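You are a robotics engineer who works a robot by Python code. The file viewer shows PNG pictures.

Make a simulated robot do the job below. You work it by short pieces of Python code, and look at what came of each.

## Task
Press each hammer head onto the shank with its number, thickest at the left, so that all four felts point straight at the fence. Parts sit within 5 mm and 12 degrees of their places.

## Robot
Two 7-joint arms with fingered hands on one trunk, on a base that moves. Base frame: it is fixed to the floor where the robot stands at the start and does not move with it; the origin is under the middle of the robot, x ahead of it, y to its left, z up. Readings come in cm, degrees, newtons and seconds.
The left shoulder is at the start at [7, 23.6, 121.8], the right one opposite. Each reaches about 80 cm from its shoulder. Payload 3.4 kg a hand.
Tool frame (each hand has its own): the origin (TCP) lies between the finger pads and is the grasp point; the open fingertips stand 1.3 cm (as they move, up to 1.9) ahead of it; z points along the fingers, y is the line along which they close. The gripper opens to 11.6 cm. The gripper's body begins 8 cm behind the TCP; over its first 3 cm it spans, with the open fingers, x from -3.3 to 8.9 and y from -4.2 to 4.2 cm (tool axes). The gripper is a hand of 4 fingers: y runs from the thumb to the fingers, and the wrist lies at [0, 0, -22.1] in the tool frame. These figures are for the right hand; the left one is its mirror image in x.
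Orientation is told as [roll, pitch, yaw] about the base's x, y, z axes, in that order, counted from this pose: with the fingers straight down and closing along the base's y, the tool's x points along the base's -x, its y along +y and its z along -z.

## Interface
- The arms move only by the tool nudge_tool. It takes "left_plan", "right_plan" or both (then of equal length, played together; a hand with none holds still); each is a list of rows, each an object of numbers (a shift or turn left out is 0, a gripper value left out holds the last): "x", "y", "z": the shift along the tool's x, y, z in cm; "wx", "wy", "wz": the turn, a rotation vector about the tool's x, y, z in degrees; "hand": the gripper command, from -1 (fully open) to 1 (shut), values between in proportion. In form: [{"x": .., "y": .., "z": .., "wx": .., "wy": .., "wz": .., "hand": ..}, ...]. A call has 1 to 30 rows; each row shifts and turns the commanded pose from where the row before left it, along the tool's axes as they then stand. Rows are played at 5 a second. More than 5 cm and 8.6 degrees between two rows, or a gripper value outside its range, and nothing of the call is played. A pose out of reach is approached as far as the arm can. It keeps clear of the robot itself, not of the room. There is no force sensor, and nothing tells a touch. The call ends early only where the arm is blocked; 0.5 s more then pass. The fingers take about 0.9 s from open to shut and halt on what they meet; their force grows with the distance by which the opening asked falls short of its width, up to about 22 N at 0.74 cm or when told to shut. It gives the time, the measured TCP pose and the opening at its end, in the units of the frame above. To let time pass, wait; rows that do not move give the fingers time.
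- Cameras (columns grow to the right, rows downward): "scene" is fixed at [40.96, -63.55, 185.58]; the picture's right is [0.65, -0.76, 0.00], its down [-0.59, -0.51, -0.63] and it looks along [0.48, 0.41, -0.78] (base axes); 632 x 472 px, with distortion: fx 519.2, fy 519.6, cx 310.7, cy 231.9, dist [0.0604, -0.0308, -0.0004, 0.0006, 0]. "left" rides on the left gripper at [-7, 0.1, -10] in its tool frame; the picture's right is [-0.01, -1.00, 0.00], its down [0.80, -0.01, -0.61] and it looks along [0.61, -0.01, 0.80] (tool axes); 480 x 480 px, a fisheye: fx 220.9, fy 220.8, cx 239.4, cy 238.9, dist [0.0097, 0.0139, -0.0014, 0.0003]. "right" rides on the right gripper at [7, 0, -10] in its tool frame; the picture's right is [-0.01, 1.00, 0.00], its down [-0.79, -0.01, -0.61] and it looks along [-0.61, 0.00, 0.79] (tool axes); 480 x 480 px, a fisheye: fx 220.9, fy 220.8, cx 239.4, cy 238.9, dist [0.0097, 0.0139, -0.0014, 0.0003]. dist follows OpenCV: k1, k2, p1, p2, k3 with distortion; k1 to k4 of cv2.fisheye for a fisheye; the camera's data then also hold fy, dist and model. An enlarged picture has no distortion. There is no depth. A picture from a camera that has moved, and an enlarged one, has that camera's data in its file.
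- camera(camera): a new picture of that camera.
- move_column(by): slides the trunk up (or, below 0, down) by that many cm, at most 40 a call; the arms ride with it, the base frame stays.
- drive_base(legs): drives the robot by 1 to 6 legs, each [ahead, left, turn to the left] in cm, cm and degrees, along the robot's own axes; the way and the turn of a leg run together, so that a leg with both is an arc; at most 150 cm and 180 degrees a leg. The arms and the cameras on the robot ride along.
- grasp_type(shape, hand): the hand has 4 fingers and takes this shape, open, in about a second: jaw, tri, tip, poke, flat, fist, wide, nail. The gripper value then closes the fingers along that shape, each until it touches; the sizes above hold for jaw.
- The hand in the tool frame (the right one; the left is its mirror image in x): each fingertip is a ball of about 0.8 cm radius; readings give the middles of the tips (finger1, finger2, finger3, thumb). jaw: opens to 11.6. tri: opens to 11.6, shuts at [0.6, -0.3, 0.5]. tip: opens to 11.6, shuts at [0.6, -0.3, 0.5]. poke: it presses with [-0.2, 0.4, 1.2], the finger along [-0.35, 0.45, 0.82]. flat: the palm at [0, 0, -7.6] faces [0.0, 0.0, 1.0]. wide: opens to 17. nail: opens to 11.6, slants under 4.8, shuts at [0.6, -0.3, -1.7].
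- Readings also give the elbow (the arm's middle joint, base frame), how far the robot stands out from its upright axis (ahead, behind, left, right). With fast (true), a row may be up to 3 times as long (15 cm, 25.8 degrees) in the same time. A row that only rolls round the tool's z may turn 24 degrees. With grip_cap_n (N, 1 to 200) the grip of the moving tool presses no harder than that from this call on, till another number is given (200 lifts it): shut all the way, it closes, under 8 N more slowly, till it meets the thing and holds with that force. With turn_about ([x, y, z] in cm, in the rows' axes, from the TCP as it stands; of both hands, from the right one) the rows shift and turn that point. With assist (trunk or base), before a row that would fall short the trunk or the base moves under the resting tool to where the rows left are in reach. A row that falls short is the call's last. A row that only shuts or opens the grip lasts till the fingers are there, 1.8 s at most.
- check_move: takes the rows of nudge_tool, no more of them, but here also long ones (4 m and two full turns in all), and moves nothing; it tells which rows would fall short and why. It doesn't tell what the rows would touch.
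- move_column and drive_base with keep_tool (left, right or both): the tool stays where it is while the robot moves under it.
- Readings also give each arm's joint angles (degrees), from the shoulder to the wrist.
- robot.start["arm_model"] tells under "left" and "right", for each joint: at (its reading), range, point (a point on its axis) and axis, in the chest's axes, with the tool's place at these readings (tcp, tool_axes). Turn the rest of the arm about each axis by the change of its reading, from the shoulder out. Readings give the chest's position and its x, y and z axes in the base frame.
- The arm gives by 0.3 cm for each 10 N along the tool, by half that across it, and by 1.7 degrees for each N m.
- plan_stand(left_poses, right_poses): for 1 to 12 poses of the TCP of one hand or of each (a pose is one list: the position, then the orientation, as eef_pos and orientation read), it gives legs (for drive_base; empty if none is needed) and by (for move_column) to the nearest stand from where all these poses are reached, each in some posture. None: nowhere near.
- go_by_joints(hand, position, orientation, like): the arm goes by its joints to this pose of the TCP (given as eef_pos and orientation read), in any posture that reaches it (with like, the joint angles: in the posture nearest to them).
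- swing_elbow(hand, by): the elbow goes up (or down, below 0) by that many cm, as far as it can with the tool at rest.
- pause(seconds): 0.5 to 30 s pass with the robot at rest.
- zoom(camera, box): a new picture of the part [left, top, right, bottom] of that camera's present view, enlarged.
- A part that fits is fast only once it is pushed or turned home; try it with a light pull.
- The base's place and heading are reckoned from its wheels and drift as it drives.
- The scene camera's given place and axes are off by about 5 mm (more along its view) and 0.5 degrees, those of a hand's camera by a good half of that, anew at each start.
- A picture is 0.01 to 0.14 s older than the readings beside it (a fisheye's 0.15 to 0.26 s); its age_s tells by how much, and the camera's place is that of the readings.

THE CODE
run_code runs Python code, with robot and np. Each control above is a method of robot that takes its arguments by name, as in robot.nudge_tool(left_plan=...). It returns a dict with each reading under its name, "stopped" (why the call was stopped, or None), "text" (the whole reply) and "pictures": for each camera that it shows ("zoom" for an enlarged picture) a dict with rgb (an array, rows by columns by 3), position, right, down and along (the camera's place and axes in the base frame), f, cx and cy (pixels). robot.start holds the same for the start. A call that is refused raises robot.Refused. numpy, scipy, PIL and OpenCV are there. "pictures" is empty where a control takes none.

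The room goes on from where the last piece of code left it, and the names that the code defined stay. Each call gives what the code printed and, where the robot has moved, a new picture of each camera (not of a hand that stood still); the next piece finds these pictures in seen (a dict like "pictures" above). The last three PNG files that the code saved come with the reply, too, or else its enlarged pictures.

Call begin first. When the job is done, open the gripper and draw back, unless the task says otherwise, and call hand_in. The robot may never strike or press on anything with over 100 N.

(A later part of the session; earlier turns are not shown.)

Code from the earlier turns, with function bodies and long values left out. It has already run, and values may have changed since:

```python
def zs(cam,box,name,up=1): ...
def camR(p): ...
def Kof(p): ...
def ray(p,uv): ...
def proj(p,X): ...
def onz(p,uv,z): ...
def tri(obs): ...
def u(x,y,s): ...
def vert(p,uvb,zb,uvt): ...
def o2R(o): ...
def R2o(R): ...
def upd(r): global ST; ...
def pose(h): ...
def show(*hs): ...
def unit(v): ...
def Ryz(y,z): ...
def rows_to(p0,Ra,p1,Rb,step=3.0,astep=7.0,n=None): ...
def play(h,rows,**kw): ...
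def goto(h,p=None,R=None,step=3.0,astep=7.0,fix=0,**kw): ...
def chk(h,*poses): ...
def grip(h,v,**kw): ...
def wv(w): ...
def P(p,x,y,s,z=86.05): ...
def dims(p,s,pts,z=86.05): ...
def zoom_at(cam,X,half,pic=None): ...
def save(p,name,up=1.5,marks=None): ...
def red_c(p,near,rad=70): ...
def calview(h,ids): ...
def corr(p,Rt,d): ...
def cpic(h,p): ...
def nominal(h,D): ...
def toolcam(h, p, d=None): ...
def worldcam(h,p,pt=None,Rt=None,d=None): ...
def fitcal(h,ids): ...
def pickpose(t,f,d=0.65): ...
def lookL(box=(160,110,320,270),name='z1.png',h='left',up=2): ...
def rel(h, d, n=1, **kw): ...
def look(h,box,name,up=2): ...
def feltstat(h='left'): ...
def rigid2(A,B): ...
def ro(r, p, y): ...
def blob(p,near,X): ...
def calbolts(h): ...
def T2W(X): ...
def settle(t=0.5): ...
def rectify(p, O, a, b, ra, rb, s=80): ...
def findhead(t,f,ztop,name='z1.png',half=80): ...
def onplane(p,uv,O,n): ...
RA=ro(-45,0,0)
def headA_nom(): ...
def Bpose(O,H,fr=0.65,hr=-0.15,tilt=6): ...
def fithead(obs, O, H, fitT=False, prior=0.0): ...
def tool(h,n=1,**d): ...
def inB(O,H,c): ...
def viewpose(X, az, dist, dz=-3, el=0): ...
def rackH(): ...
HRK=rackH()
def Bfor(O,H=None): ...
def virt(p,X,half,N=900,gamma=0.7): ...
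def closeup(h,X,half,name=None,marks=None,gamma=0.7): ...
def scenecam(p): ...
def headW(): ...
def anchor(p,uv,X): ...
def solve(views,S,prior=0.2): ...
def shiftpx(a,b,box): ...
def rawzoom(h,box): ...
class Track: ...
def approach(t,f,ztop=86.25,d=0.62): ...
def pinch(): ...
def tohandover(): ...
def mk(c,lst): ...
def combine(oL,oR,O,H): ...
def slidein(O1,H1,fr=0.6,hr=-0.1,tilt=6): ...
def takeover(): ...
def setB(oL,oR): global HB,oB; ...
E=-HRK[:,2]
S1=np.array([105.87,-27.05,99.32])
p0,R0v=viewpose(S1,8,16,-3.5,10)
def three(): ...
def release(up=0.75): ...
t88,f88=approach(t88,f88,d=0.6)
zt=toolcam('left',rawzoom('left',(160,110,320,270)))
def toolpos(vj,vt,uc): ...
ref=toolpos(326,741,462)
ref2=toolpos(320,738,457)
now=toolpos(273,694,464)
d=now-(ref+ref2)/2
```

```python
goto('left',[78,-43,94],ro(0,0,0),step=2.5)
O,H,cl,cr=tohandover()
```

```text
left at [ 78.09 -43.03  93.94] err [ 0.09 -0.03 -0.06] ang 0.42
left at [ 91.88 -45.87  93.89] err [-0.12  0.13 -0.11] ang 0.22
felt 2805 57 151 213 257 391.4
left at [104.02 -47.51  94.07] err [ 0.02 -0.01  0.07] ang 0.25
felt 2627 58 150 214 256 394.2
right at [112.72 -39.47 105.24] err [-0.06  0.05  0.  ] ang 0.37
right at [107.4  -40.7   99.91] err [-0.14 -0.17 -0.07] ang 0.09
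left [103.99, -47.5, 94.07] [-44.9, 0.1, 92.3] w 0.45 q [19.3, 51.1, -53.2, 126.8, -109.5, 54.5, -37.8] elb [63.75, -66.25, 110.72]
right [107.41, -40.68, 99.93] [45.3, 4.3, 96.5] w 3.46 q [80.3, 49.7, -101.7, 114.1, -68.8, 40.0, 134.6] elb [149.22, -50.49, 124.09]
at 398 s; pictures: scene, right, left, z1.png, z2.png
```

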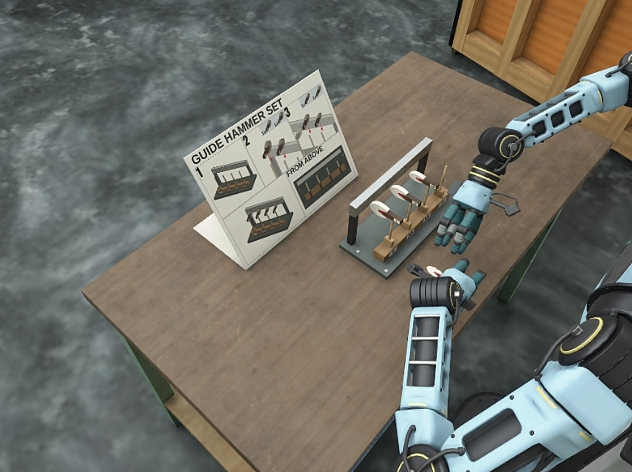

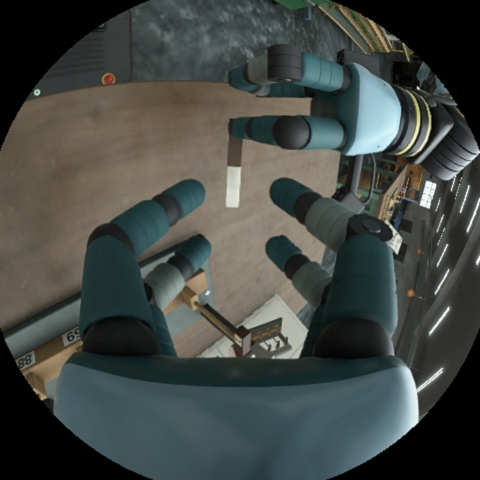

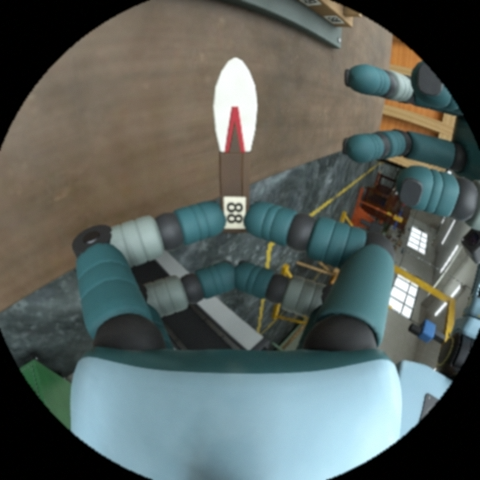

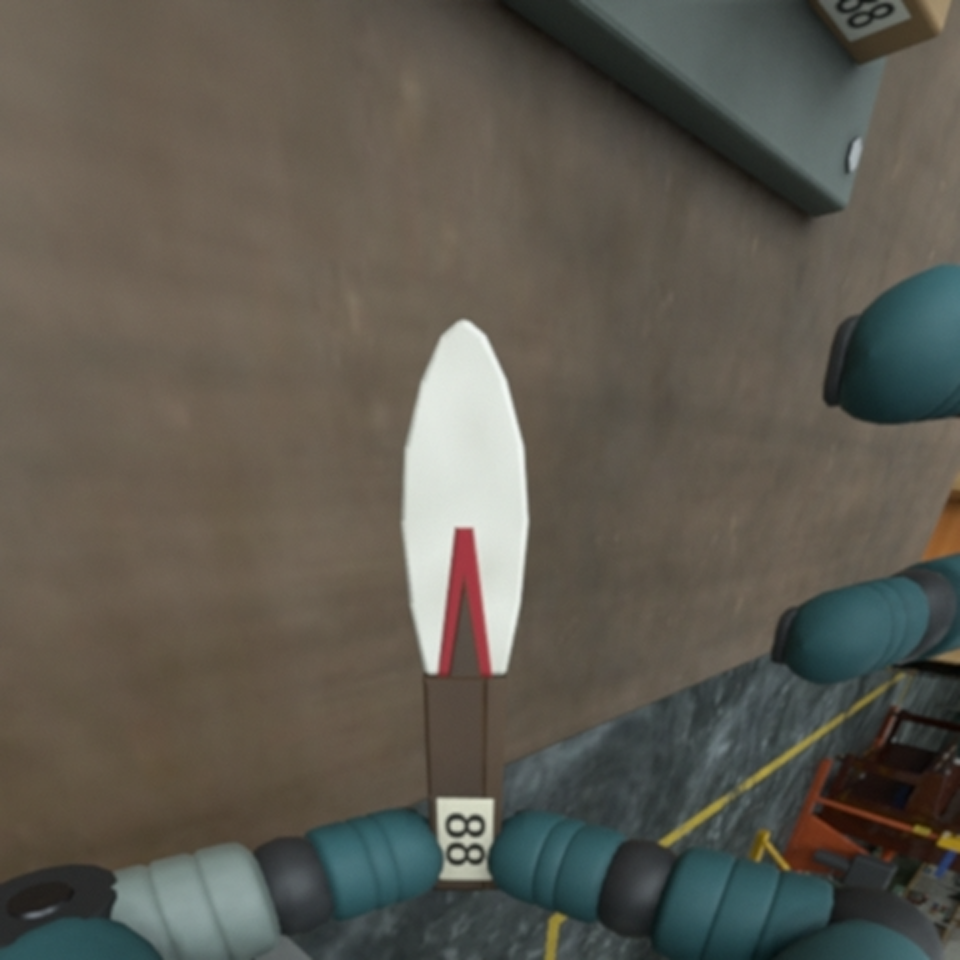

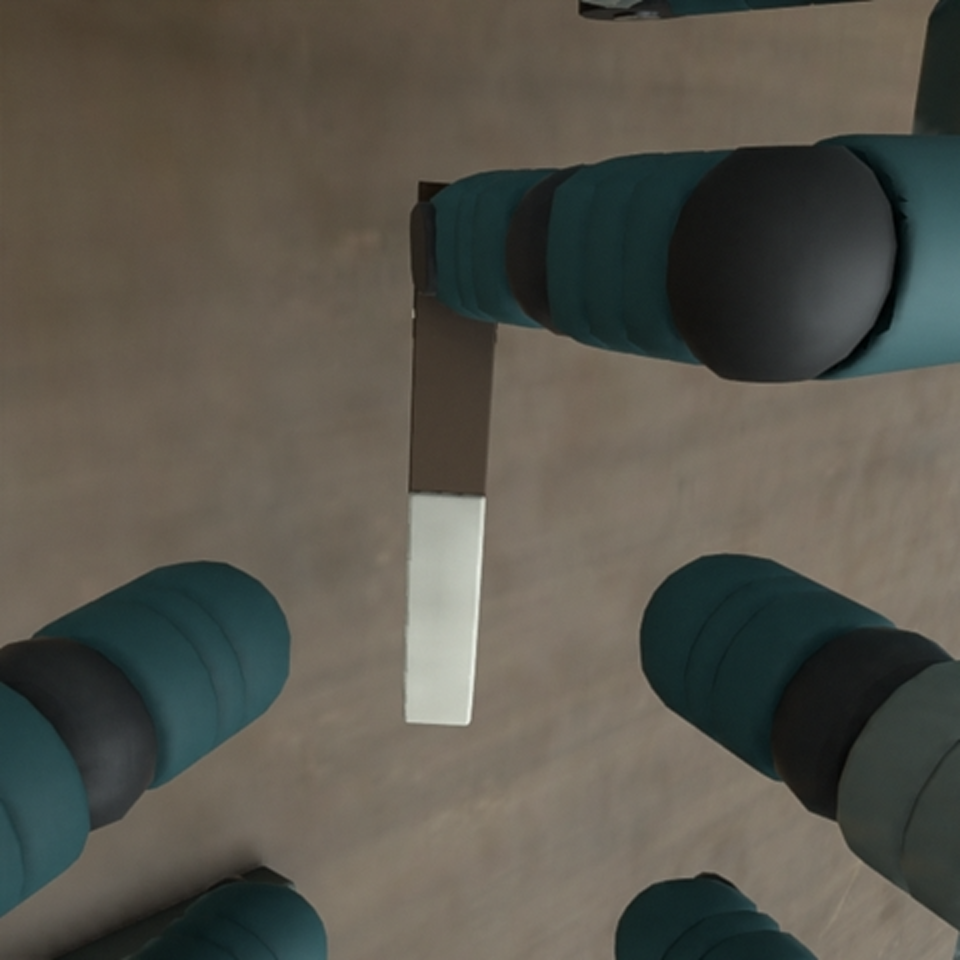

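```python
oL=mk(cl,[((3.06,.11,1),(455,528)),((3.06,-.11,1),(473,528)),((1.3,.38,1),(439,675)),((1.3,-.38,1),(491,675)),((3.1,.8,1),(401,523)),((3.1,-.8,1),(529,522)),((4.92,0,1),(464,319)),((-.55,.47,1),(436,798)),((-.55,-.47,1),(494,798)),((-2.09,.47,1),(439,881)),((-2.09,-.47,1),(492,881))])
oR=mk(cr,[((-2.3,-.6,-1),(419,182)),((1.3,-.6,-1),(409,492)),((1.3,-.6,1),(486,495)),((4.8,-.24,-1),(404,722)),((4.8,-.24,1),(471,725))])
O1,H1=combine(oL,oR,O,H)
cl,cr=slidein(O1,H1,fr=0.48,hr=0.0,tilt=5)
```

```text
shift(f,h,n) [-0.03  0.03  0.16] rot [0.8  5.14 0.11] T 1.0 res [0.02 0.01 0.01 0.01 0.01 0.02 0.   0.   0.01 0.   0.  ] sd [0.04 0.01 0.04 3.93 1.02 0.3 ]
shift(f,h,n) [-0.23 -0.38 -0.27] rot [-1.06 -1.1  -0.46] T 1.0 res [0.01 0.02 0.03 0.02 0.01] sd [0.12 0.03 0.13 2.59 0.31 1.49]
droop 4.041776552412665 5.139708528265796 L-R [0.18 0.41 0.43]
right at [106.9  -41.04  98.63] err [ 0.03  0.13 -0.01] ang 0.34
right at [105.1  -41.48  97.1 ] err [-0.01 -0.01  0.21] ang 0.38
[ 0.2  -0.1  -0.07]
at 403 s; pictures: scene, right, z1.png, z2.png
```

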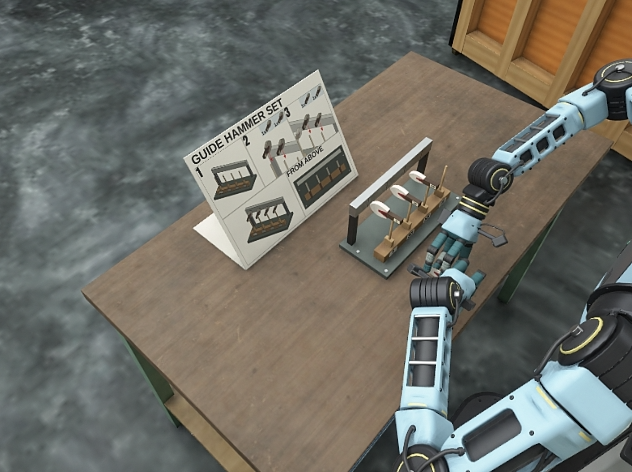

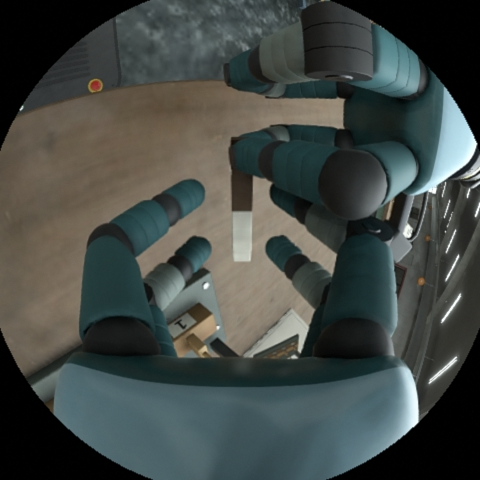

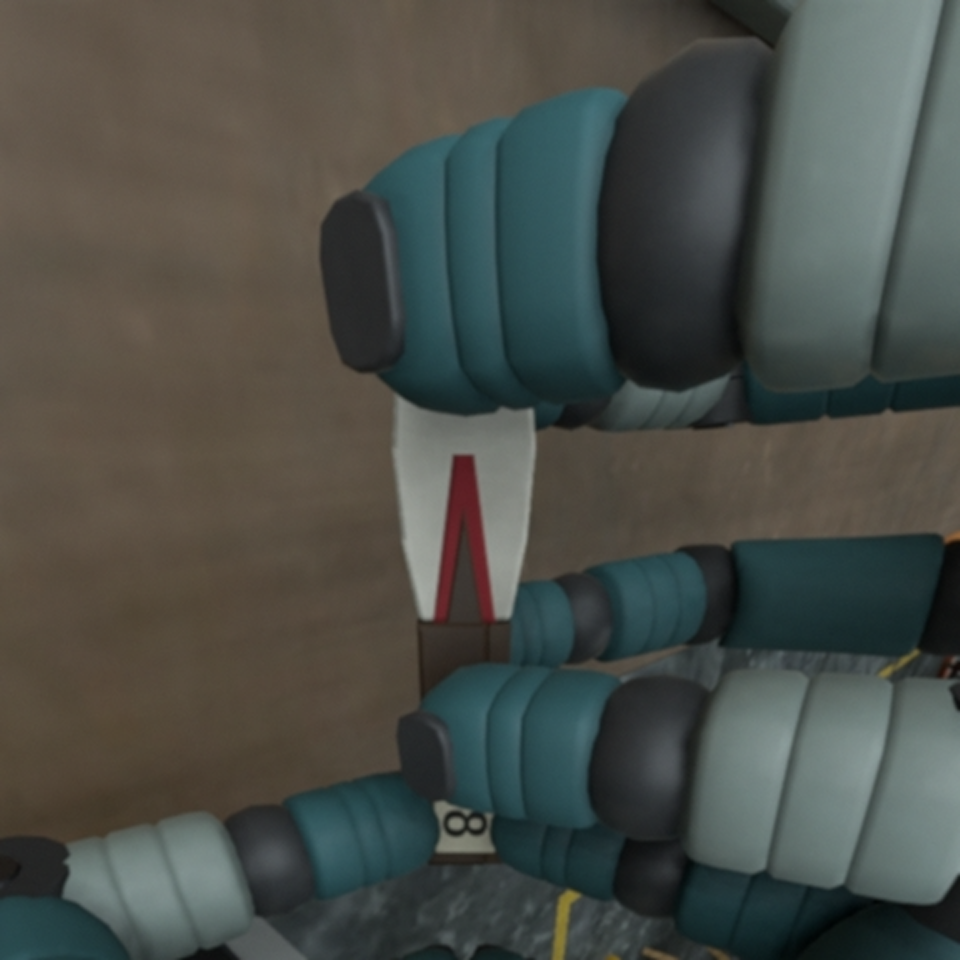

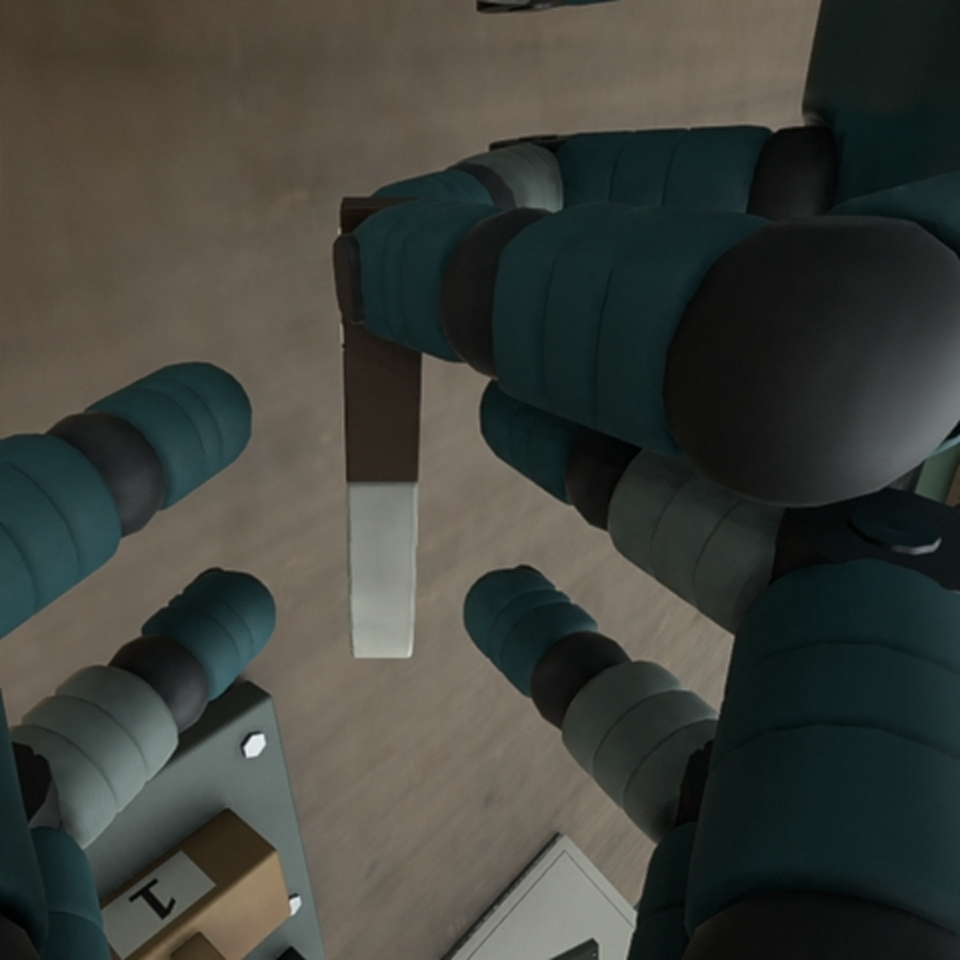

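```python
tool('right',x=-0.1,y=0.23,z=0.18); settle()
look('right',(150,110,370,330),'z3.png',1.5)
cl,cr=takeover()
```

```text
right [103.1, -41.69, 94.95] [45.4, 6.2, 93.0] w 3.46 [[1.88, 2.41, 0.4], [-1.97, 2.42, 0.45], [-1.95, -2.37, 0.45], [1.8, -2.49, 0.4]]
right width 0.69 [[1.91, 1.15, 0.51], [-1.93, 1.14, 0.47], [-1.99, -1.17, 0.52], [1.76, -1.09, 0.36]]
right width 0.81 [[1.96, 0.98, 0.39], [-1.89, 1.0, 0.41], [-1.97, -1.0, 0.46], [1.76, -1.07, 0.29]]
gaps [np.float64(2.05), np.float64(2.0)]
left width 2.89 [[-1.9, 2.2, -1.84], [1.91, 2.17, -1.8], [1.9, -2.14, -1.75], [-1.88, -2.11, -1.74]]
left [103.39, -49.27, 94.79] [-44.9, 0.0, 92.3] w 2.78 [[-1.9, 2.2, -1.84], [1.91, 2.17, -1.8], [1.9, -2.14, -1.75], [-1.88, -2.15, -1.8]]
left [99.24, -49.35, 99.0] [-44.9, 0.0, 92.3] w 2.78 [[-1.9, 2.2, -1.84], [1.91, 2.17, -1.8], [1.9, -2.14, -1.75], [-1.88, -2.15, -1.8]]
at 412 s; pictures: scene, right, left, z3.png, z1.png, z2.png
```

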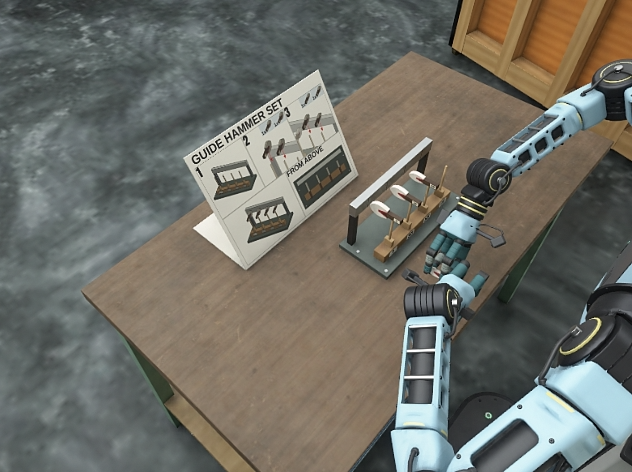

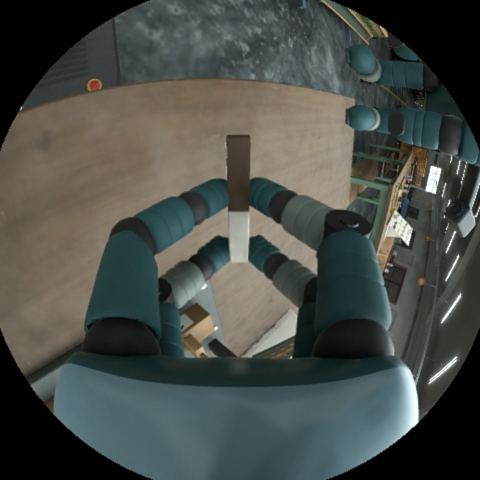

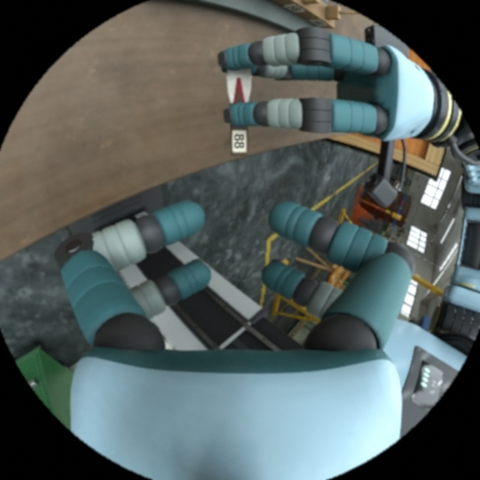

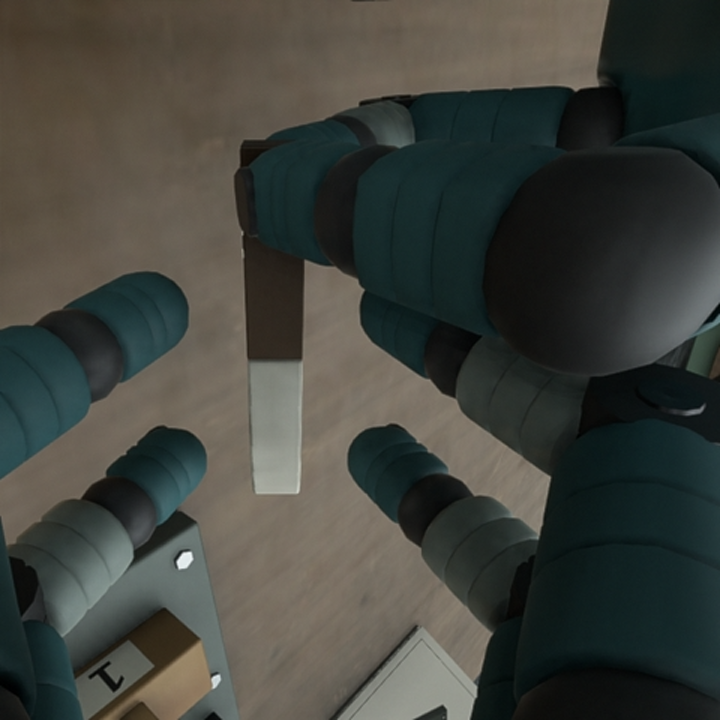

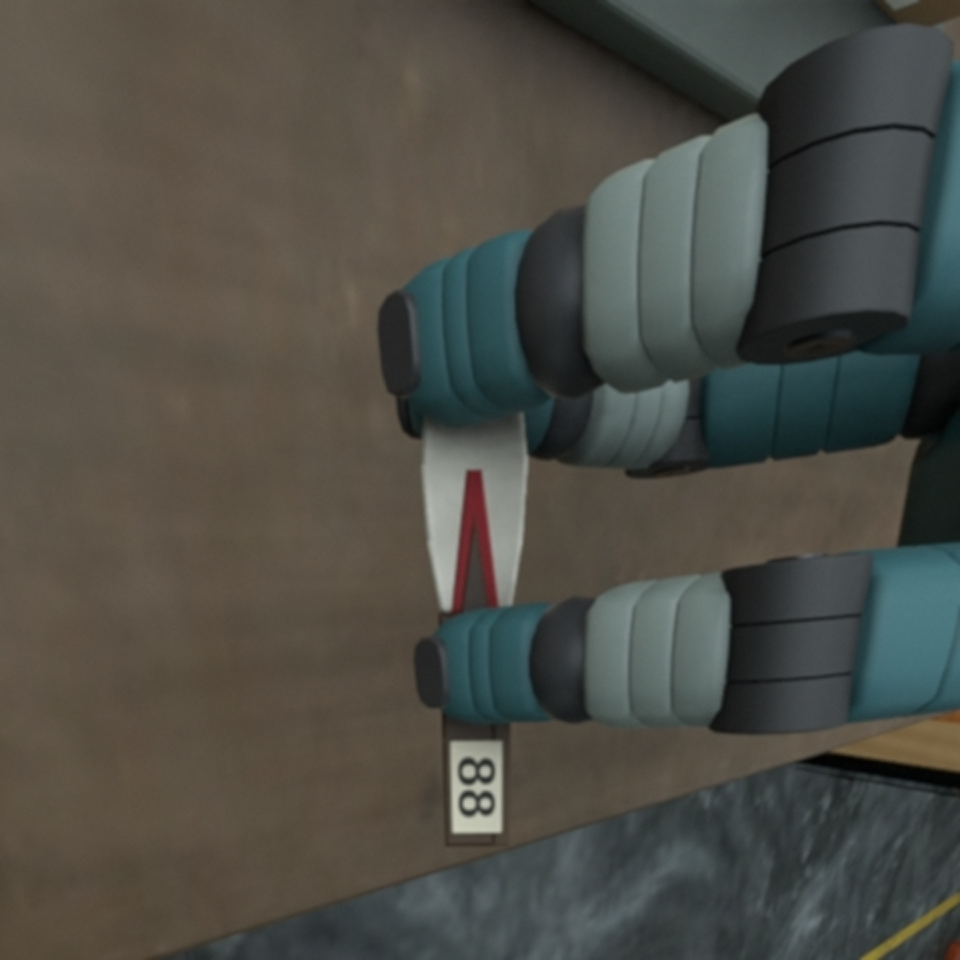

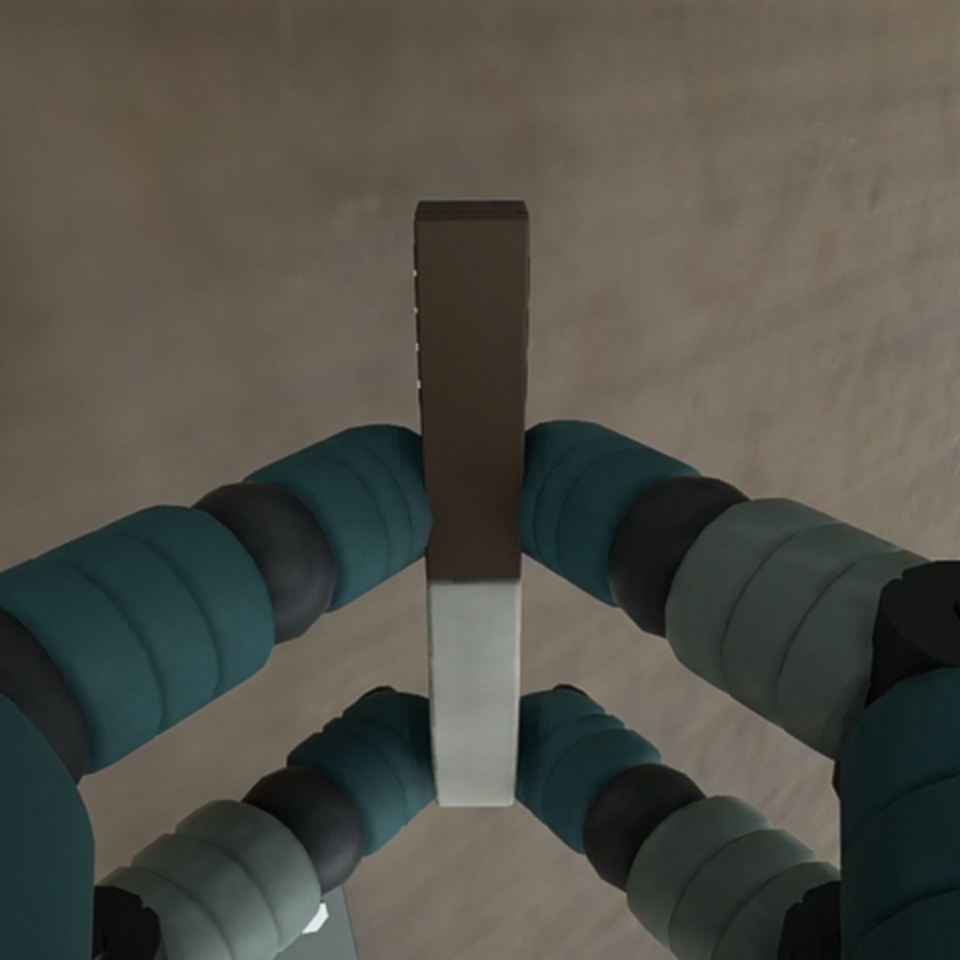

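```python
oL=mk(cl,[((3.06,.11,1),(467,471)),((3.06,-.11,1),(482,471)),((1.3,.38,1),(453,612)),((3.1,.8,1),(421,467)),((3.1,-.8,1),(529,467)),((-.55,.47,1),(449,741)),((-.55,-.47,1),(503,741)),((-2.09,.47,1),(452,833)),((-2.09,-.47,1),(501,833))])
oR=mk(cr,[((-2.3,-.6,-1),(414,219)),((-2.3,-.6,1),(529,219)),((-2.3,.6,-1),(419,202)),((-2.3,.6,1),(525,201)),((1.3,-.6,-1),(427,581)),((1.3,-.6,1),(521,581)),((4.8,-.24,-1),(438,806)),((4.8,-.24,1),(513,806))])
setB(oL,oR)
S=S1+21.0*E
goto('left',[90,-46,99],RA)
pb,Rb=Bfor(S+[0,0,1.6]-0.1*HRK[:,0]+0.2*HRK[:,2]); print(pb,R2o(Rb))
goto('right',[118,-40,107],Rb); goto('right',pb+[0,0,5],Rb)
for az in (35,45):
    p,R=viewpose(S,az,17,-3.5,10); chk('left',(p0+[-5,-6,3],R0v),(p,R))
show()
```

```text
shift(f,h,n) [0.11 0.05 0.25] rot [ 0.09 -0.47  0.76] T 1.0 res [0.01 0.01 0.02 0.01 0.01 0.01 0.01 0.01 0.01] sd [0.05 0.01 0.06 3.06 2.27 0.26]
shift(f,h,n) [-0.08 -0.22  0.1 ] rot [0.07 0.29 1.16] T 1.0 res [0.01 0.01 0.03 0.03 0.02 0.02 0.   0.  ] sd [0.05 0.02 0.05 1.2  0.21 0.71]
O in B [2.39 0.18 0.3 ] f [-1.    0.01 -0.07] h [-0.07 -0.    1.  ] tilt -3.87
O in B [2.6  0.03 0.05] f [-1.   -0.01 -0.06] h [-0.06 -0.    1.  ] tilt -3.47
[2.49 0.03 0.17]
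left at [ 89.81 -45.92  99.01] err [-0.19  0.08  0.01] ang 0.33
[126.52 -23.52 100.94] [ 0.04  3.47 93.6 ]
right at [117.98 -39.9  106.95] err [-0.02  0.1  -0.05] ang 0.33
right at [126.78 -23.69 105.88] err [ 0.26 -0.17 -0.06] ang 0.55
every row is in reach
left fingertips at the last pose, as now bent (base frame): [[123.0, -35.5, 95.0], [125.4, -38.5, 95.0], [126.0, -38.1, 99.3], [123.7, -35.0, 99.3]]
every row is in reach
left fingertips at the last pose, as now bent (base frame): [[124.7, -36.0, 95.0], [127.5, -38.6, 95.0], [128.1, -38.0, 99.3], [125.3, -35.5, 99.3]]
left [89.93, -45.9, 98.95] [-45.0, 0.1, 92.8] w 2.78 q [13.3, 81.2, -36.7, 127.3, -70.1, 50.7, -65.6] elb [57.02, -70.71, 122.36]
right [126.78, -23.69, 105.88] [-0.3, 3.8, 93.3] w 0.81 q [104.3, 36.1, -111.0, 77.0, -73.8, 83.8, 126.8] elb [144.1, -47.12, 132.49]
at 418 s; pictures: scene, right, left
```

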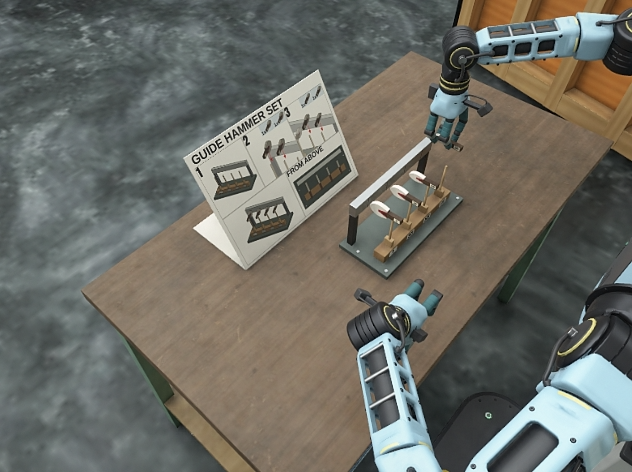

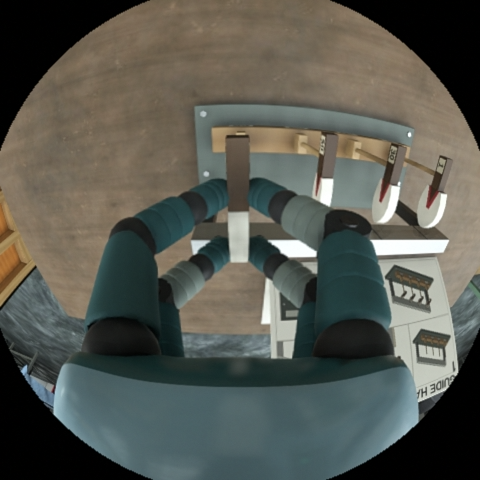

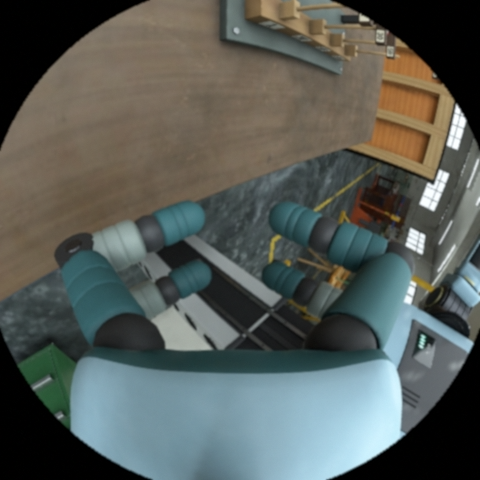

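```python
p,R=viewpose(S,45,17,-3.5,10)
goto('left',p0+[-5,-7,3],R0v); goto('left',p,R)
goto('right',pb,Rb,step=1.2); settle(3)
v2=closeup('left',S+[0,0,0.5],2.8,'z1.png',gamma=0.45)
v3=closeup('scene',S+[0,0,0.8],3.5,'z2.png')
cr=worldcam('right',look('right',(150,100,370,320),'z3.png',2)); show()
```

```text
left at [ 96.59 -42.16  99.59] err [-0.02 -0.1  -0.02] ang 0.32
left at [127.69 -35.46  96.59] err [ 0.1   0.13 -0.2 ] ang 0.4
right at [126.56 -23.34 101.16] err [0.04 0.18 0.22] ang 0.21
left [127.73, -35.63, 96.69] [-79.8, -0.3, 137.4] w 2.78 q [40.7, 5.9, -94.4, 89.8, -43.0, -43.7, -89.9] elb [83.24, -55.38, 106.98]
right [126.49, -23.44, 101.1] [0.1, 3.5, 93.8] w 0.81 q [99.1, 34.9, -112.2, 76.0, -76.3, 78.1, 126.6] elb [143.59, -46.85, 130.4]
at 427 s; pictures: scene, right, left, z1.png, z2.png, z3.png
```

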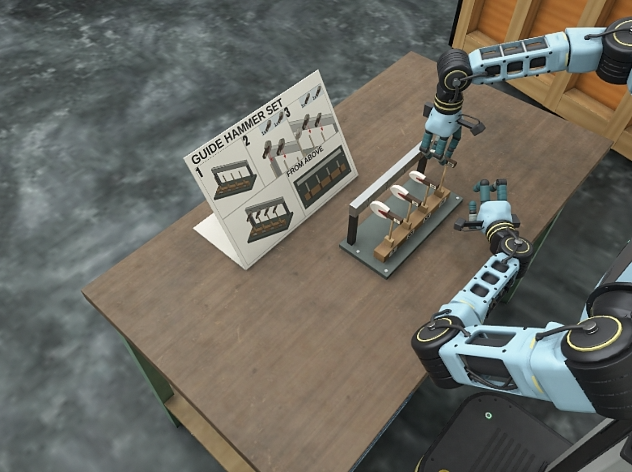

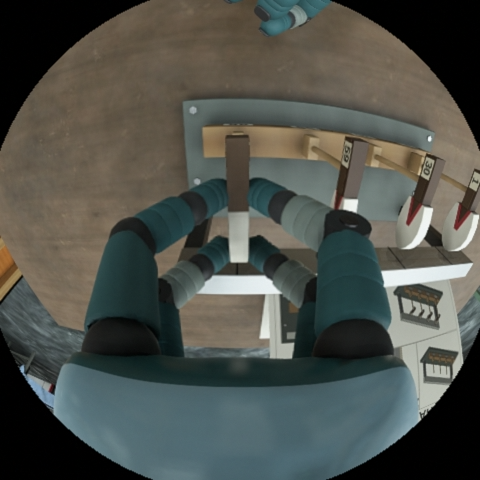

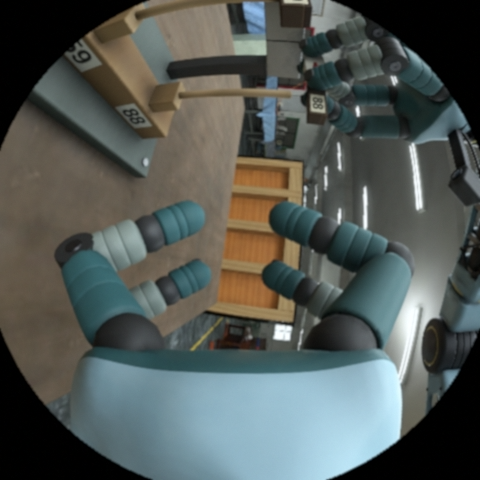

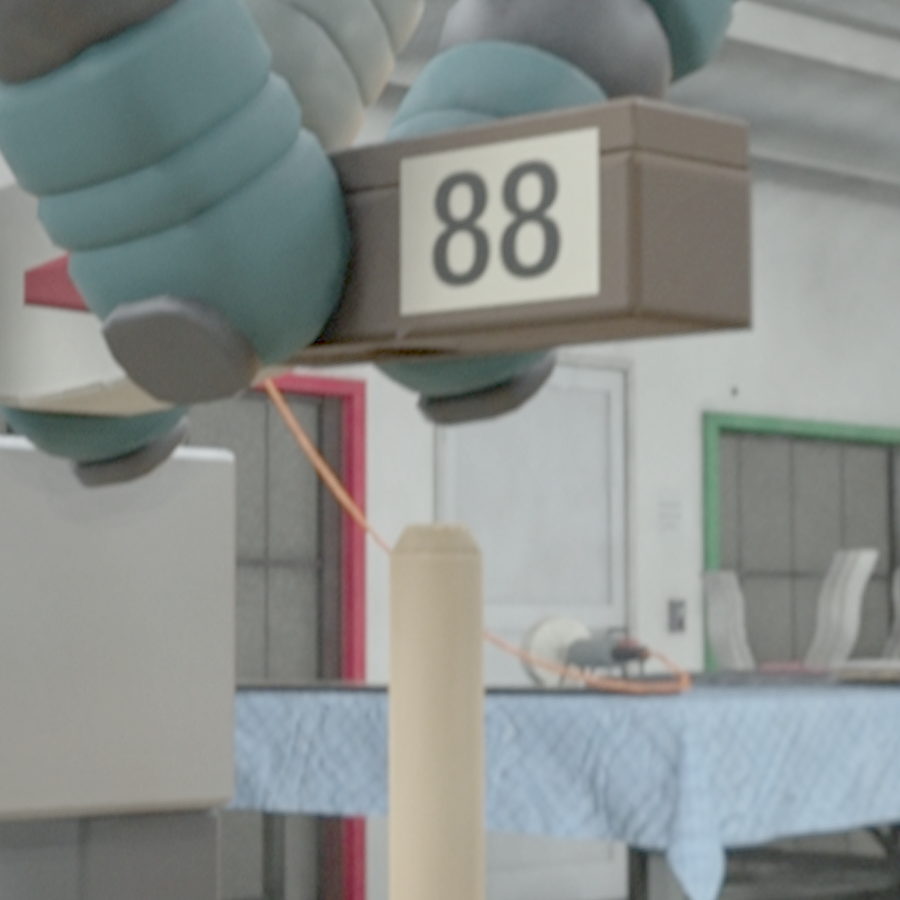

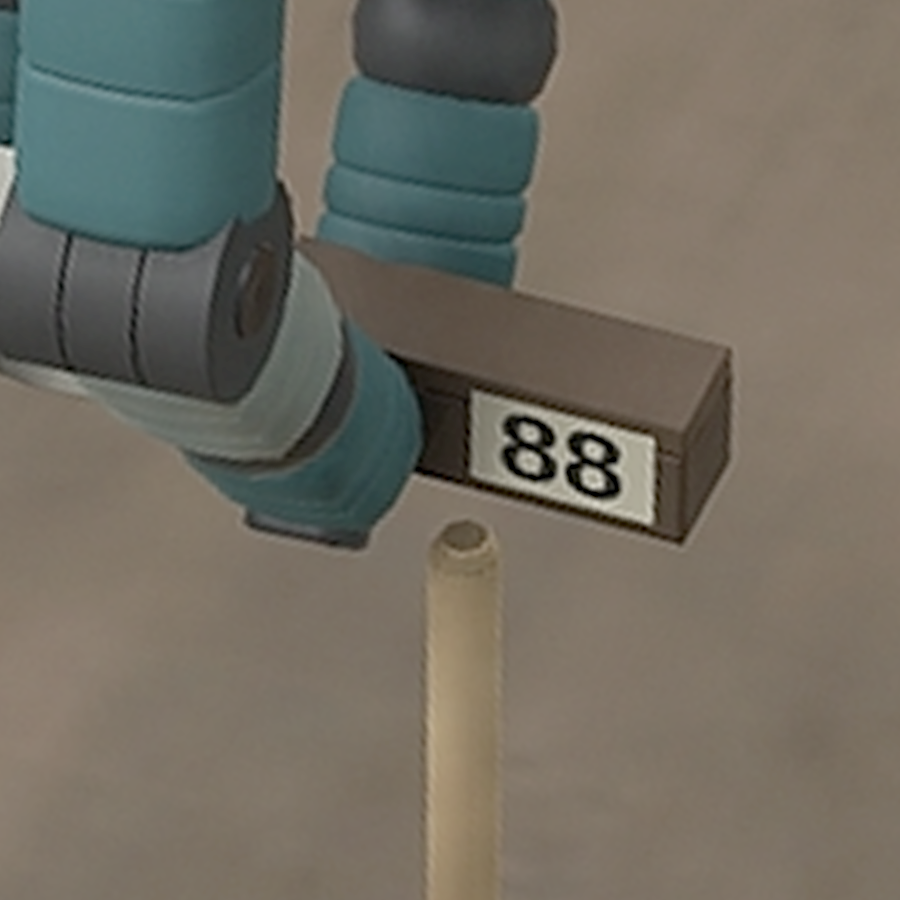

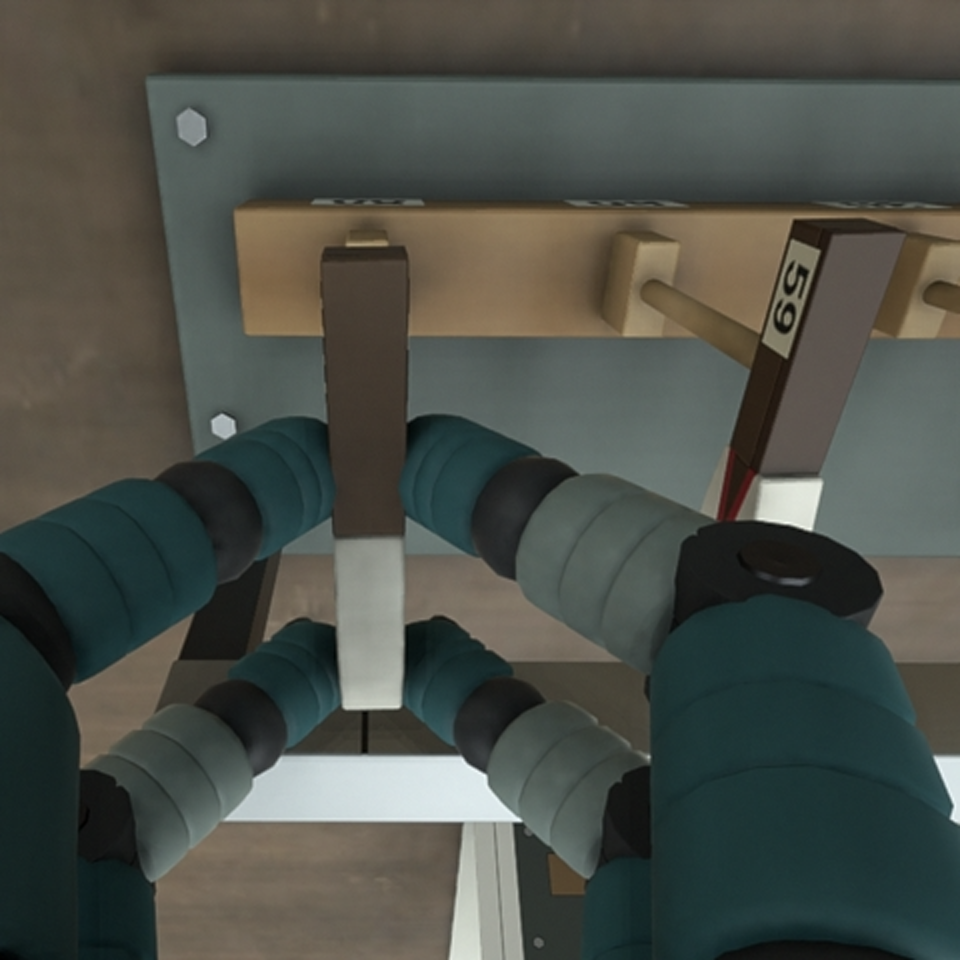

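```python
V2=(v2,(436,526),[((-2.3,-.6,1),(633,96)),((-2.3,.6,1),(635,316)),((-2.3,.6,-1),(751,327)),((-2.3,-.6,-1),(749,123)),((-.55,.47,1),(402,316)),((-.55,-.47,1),(401,158)),((-2.09,.47,1),(599,294)),((-2.09,-.47,1),(598,127)),((-.1,.6,0),(411,351))])
V3=(v3,(464,536),[((-2.3,-.6,1),(683,434)),((-2.3,.6,1),(682,545)),((-2.3,-.6,-1),(731,348)),((-2.3,.6,-1),(730,455)),((-.55,-.47,1),(471,389)),((-.55,.47,1),(470,477)),((-2.09,-.47,1),(656,438)),((-2.09,.47,1),(655,526))])
e,Hv=solve([V2,V3],S)
rel('right',HRK@np.array([-e[0],0,-e[2]])); rel('right',[0,0,e[1]+0.35],n=2); settle(1)
v2=closeup('left',S+[0,0,0.5],2.8,'z1.png',gamma=0.45)
v3=closeup('scene',S+[0,0,0.8],3.5,'z2.png')
cr=worldcam('right',look('right',(150,100,370,320),'z3.png',2))
```

```text
shift(f,h,n) [ 0.26  0.04 -0.11] rot [-1.62 -0.7  -0.18] T 1.0 res [0.05 0.02 0.06 0.08 0.02 0.02 0.02 0.02 0.02 0.03 0.03 0.01 0.04 0.02 0.03 0.03 0.04] sd [0.02 0.01 0.02 0.84 0.65 0.52]
bore - tip (f,h,n) [ 0.14 -1.12  0.09] rot vs rack (f,h,n) [-1.56 -0.9  -0.16]
right [126.43, -23.5, 101.12] [0.1, 3.5, 93.8] w 0.81 [[1.96, 0.98, 0.39], [-1.89, 1.0, 0.41], [-1.97, -1.0, 0.46], [1.78, -0.97, 0.42]]
right [126.62, -23.67, 100.39] [0.1, 3.5, 93.8] w 0.76 [[1.82, 0.91, 0.31], [-1.89, 1.0, 0.41], [-1.97, -1.0, 0.46], [1.78, -0.97, 0.42]]
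at 430 s; pictures: scene, right, z1.png, z2.png, z3.png
```

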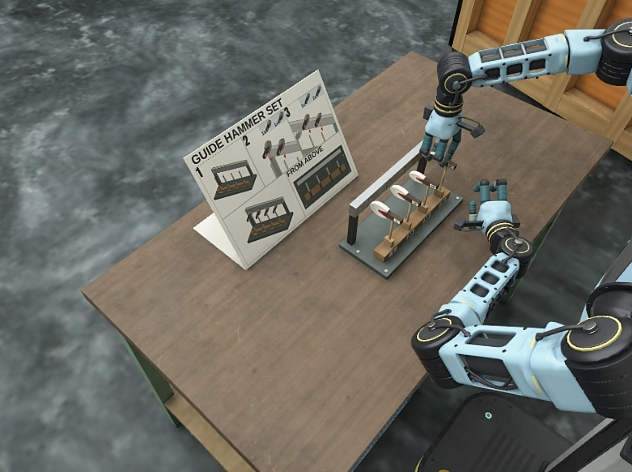

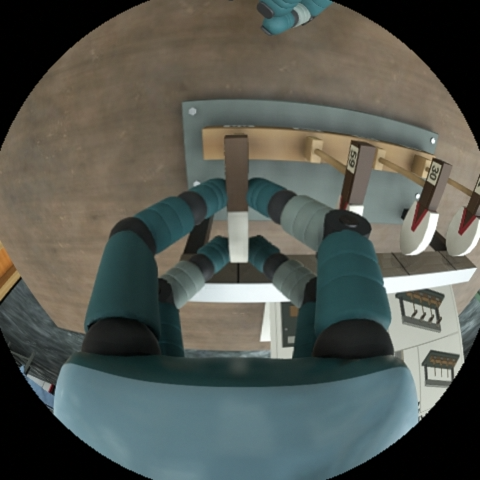

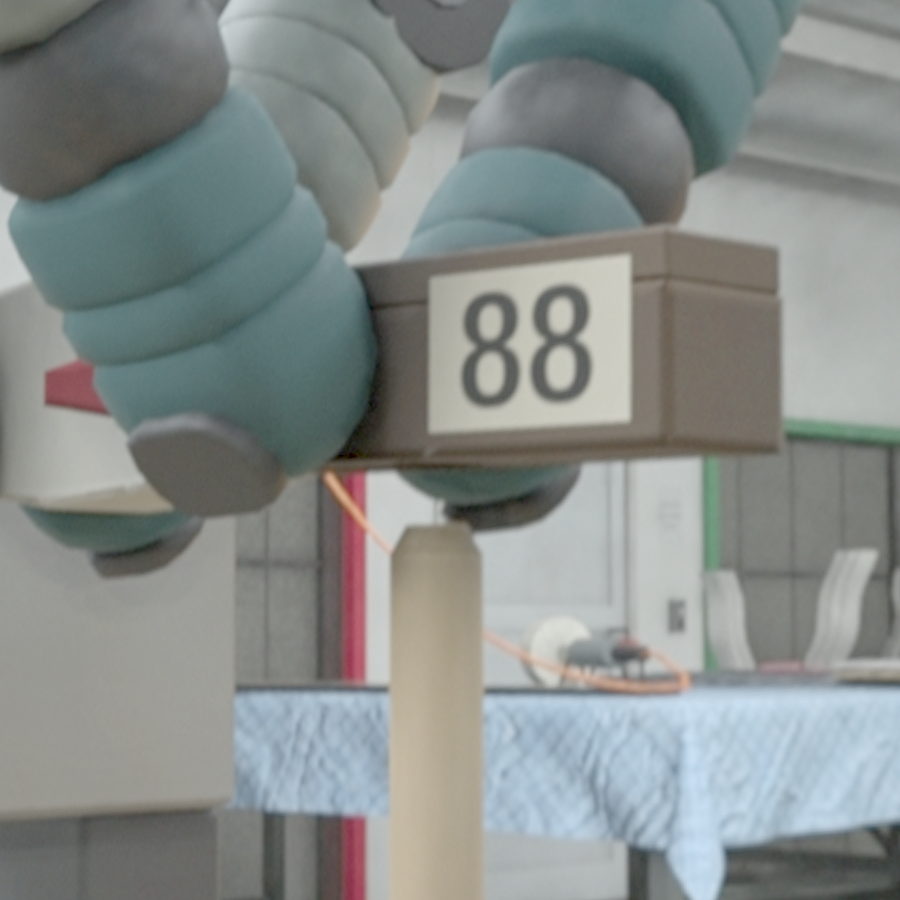

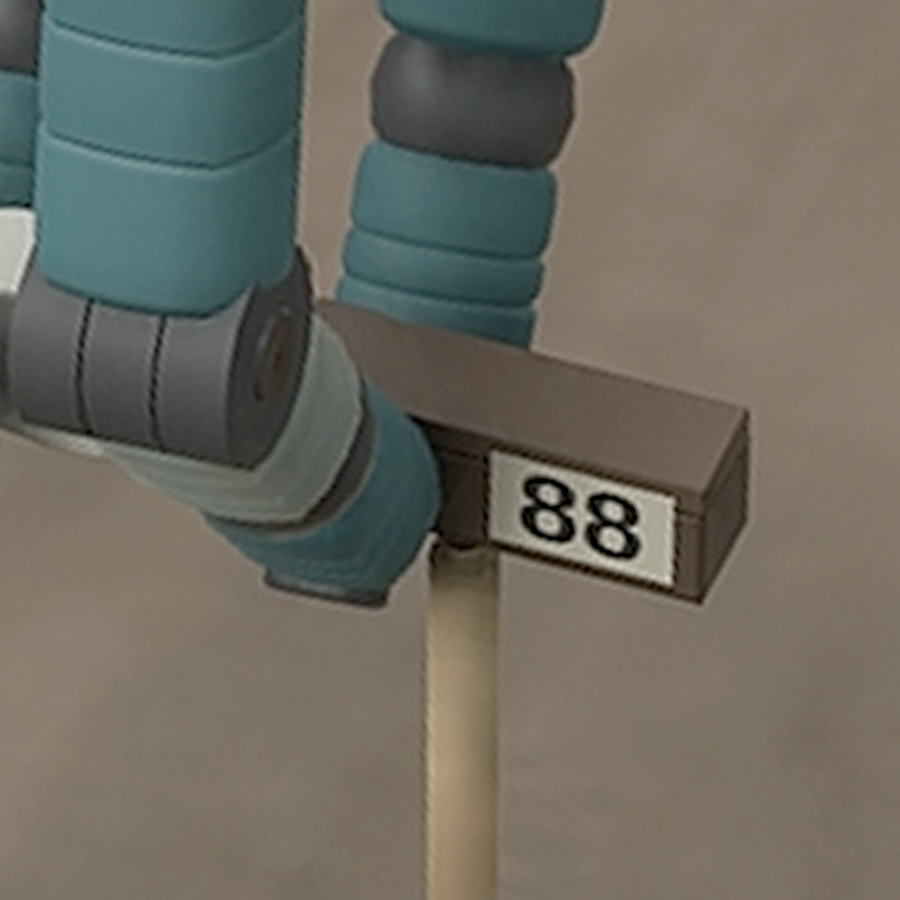

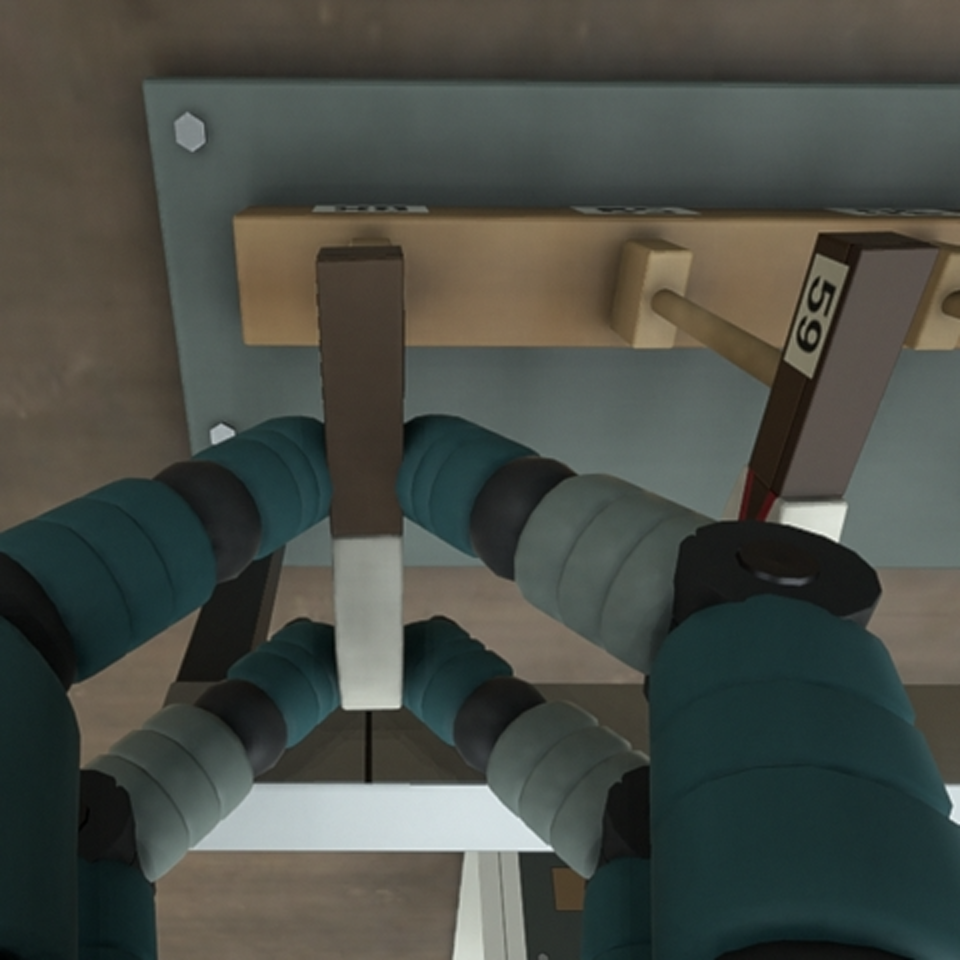

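```python
T=Track(S); hb=(415,215,785,390); sb=(200,720,520,880)
for k in range(3):
    rel('right',np.array([0,0,-0.29])+(HRK@np.array([-0.02,0,0.04]) if k==0 else 0)); settle(); v=T.step(hb,sb)
T.sheet('z1.png')
```

```text
right [126.5, -23.48, 100.23] [0.1, 3.5, 93.8] w 0.76 [[1.82, 0.91, 0.31], [-1.89, 1.0, 0.41], [-1.97, -1.0, 0.46], [1.78, -0.97, 0.42]]
   head moved right -0.03 down 0.32 (match 0.99); background 0.00 0.00
right [126.42, -23.57, 99.92] [0.1, 3.5, 93.8] w 0.77 [[1.82, 0.91, 0.31], [-1.89, 1.0, 0.41], [-1.97, -1.0, 0.46], [1.78, -0.97, 0.42]]
   head moved right -0.01 down 0.57 (match 0.99); background 0.00 0.01
right [126.52, -23.55, 99.76] [0.2, 3.5, 93.8] w 0.77 [[1.82, 0.91, 0.31], [-1.89, 1.0, 0.41], [-1.97, -1.0, 0.46], [1.78, -0.97, 0.42]]
   head moved right 0.02 down 0.69 (match 0.99); background 0.01 0.01
at 433 s; pictures: scene, right, z1.png
```

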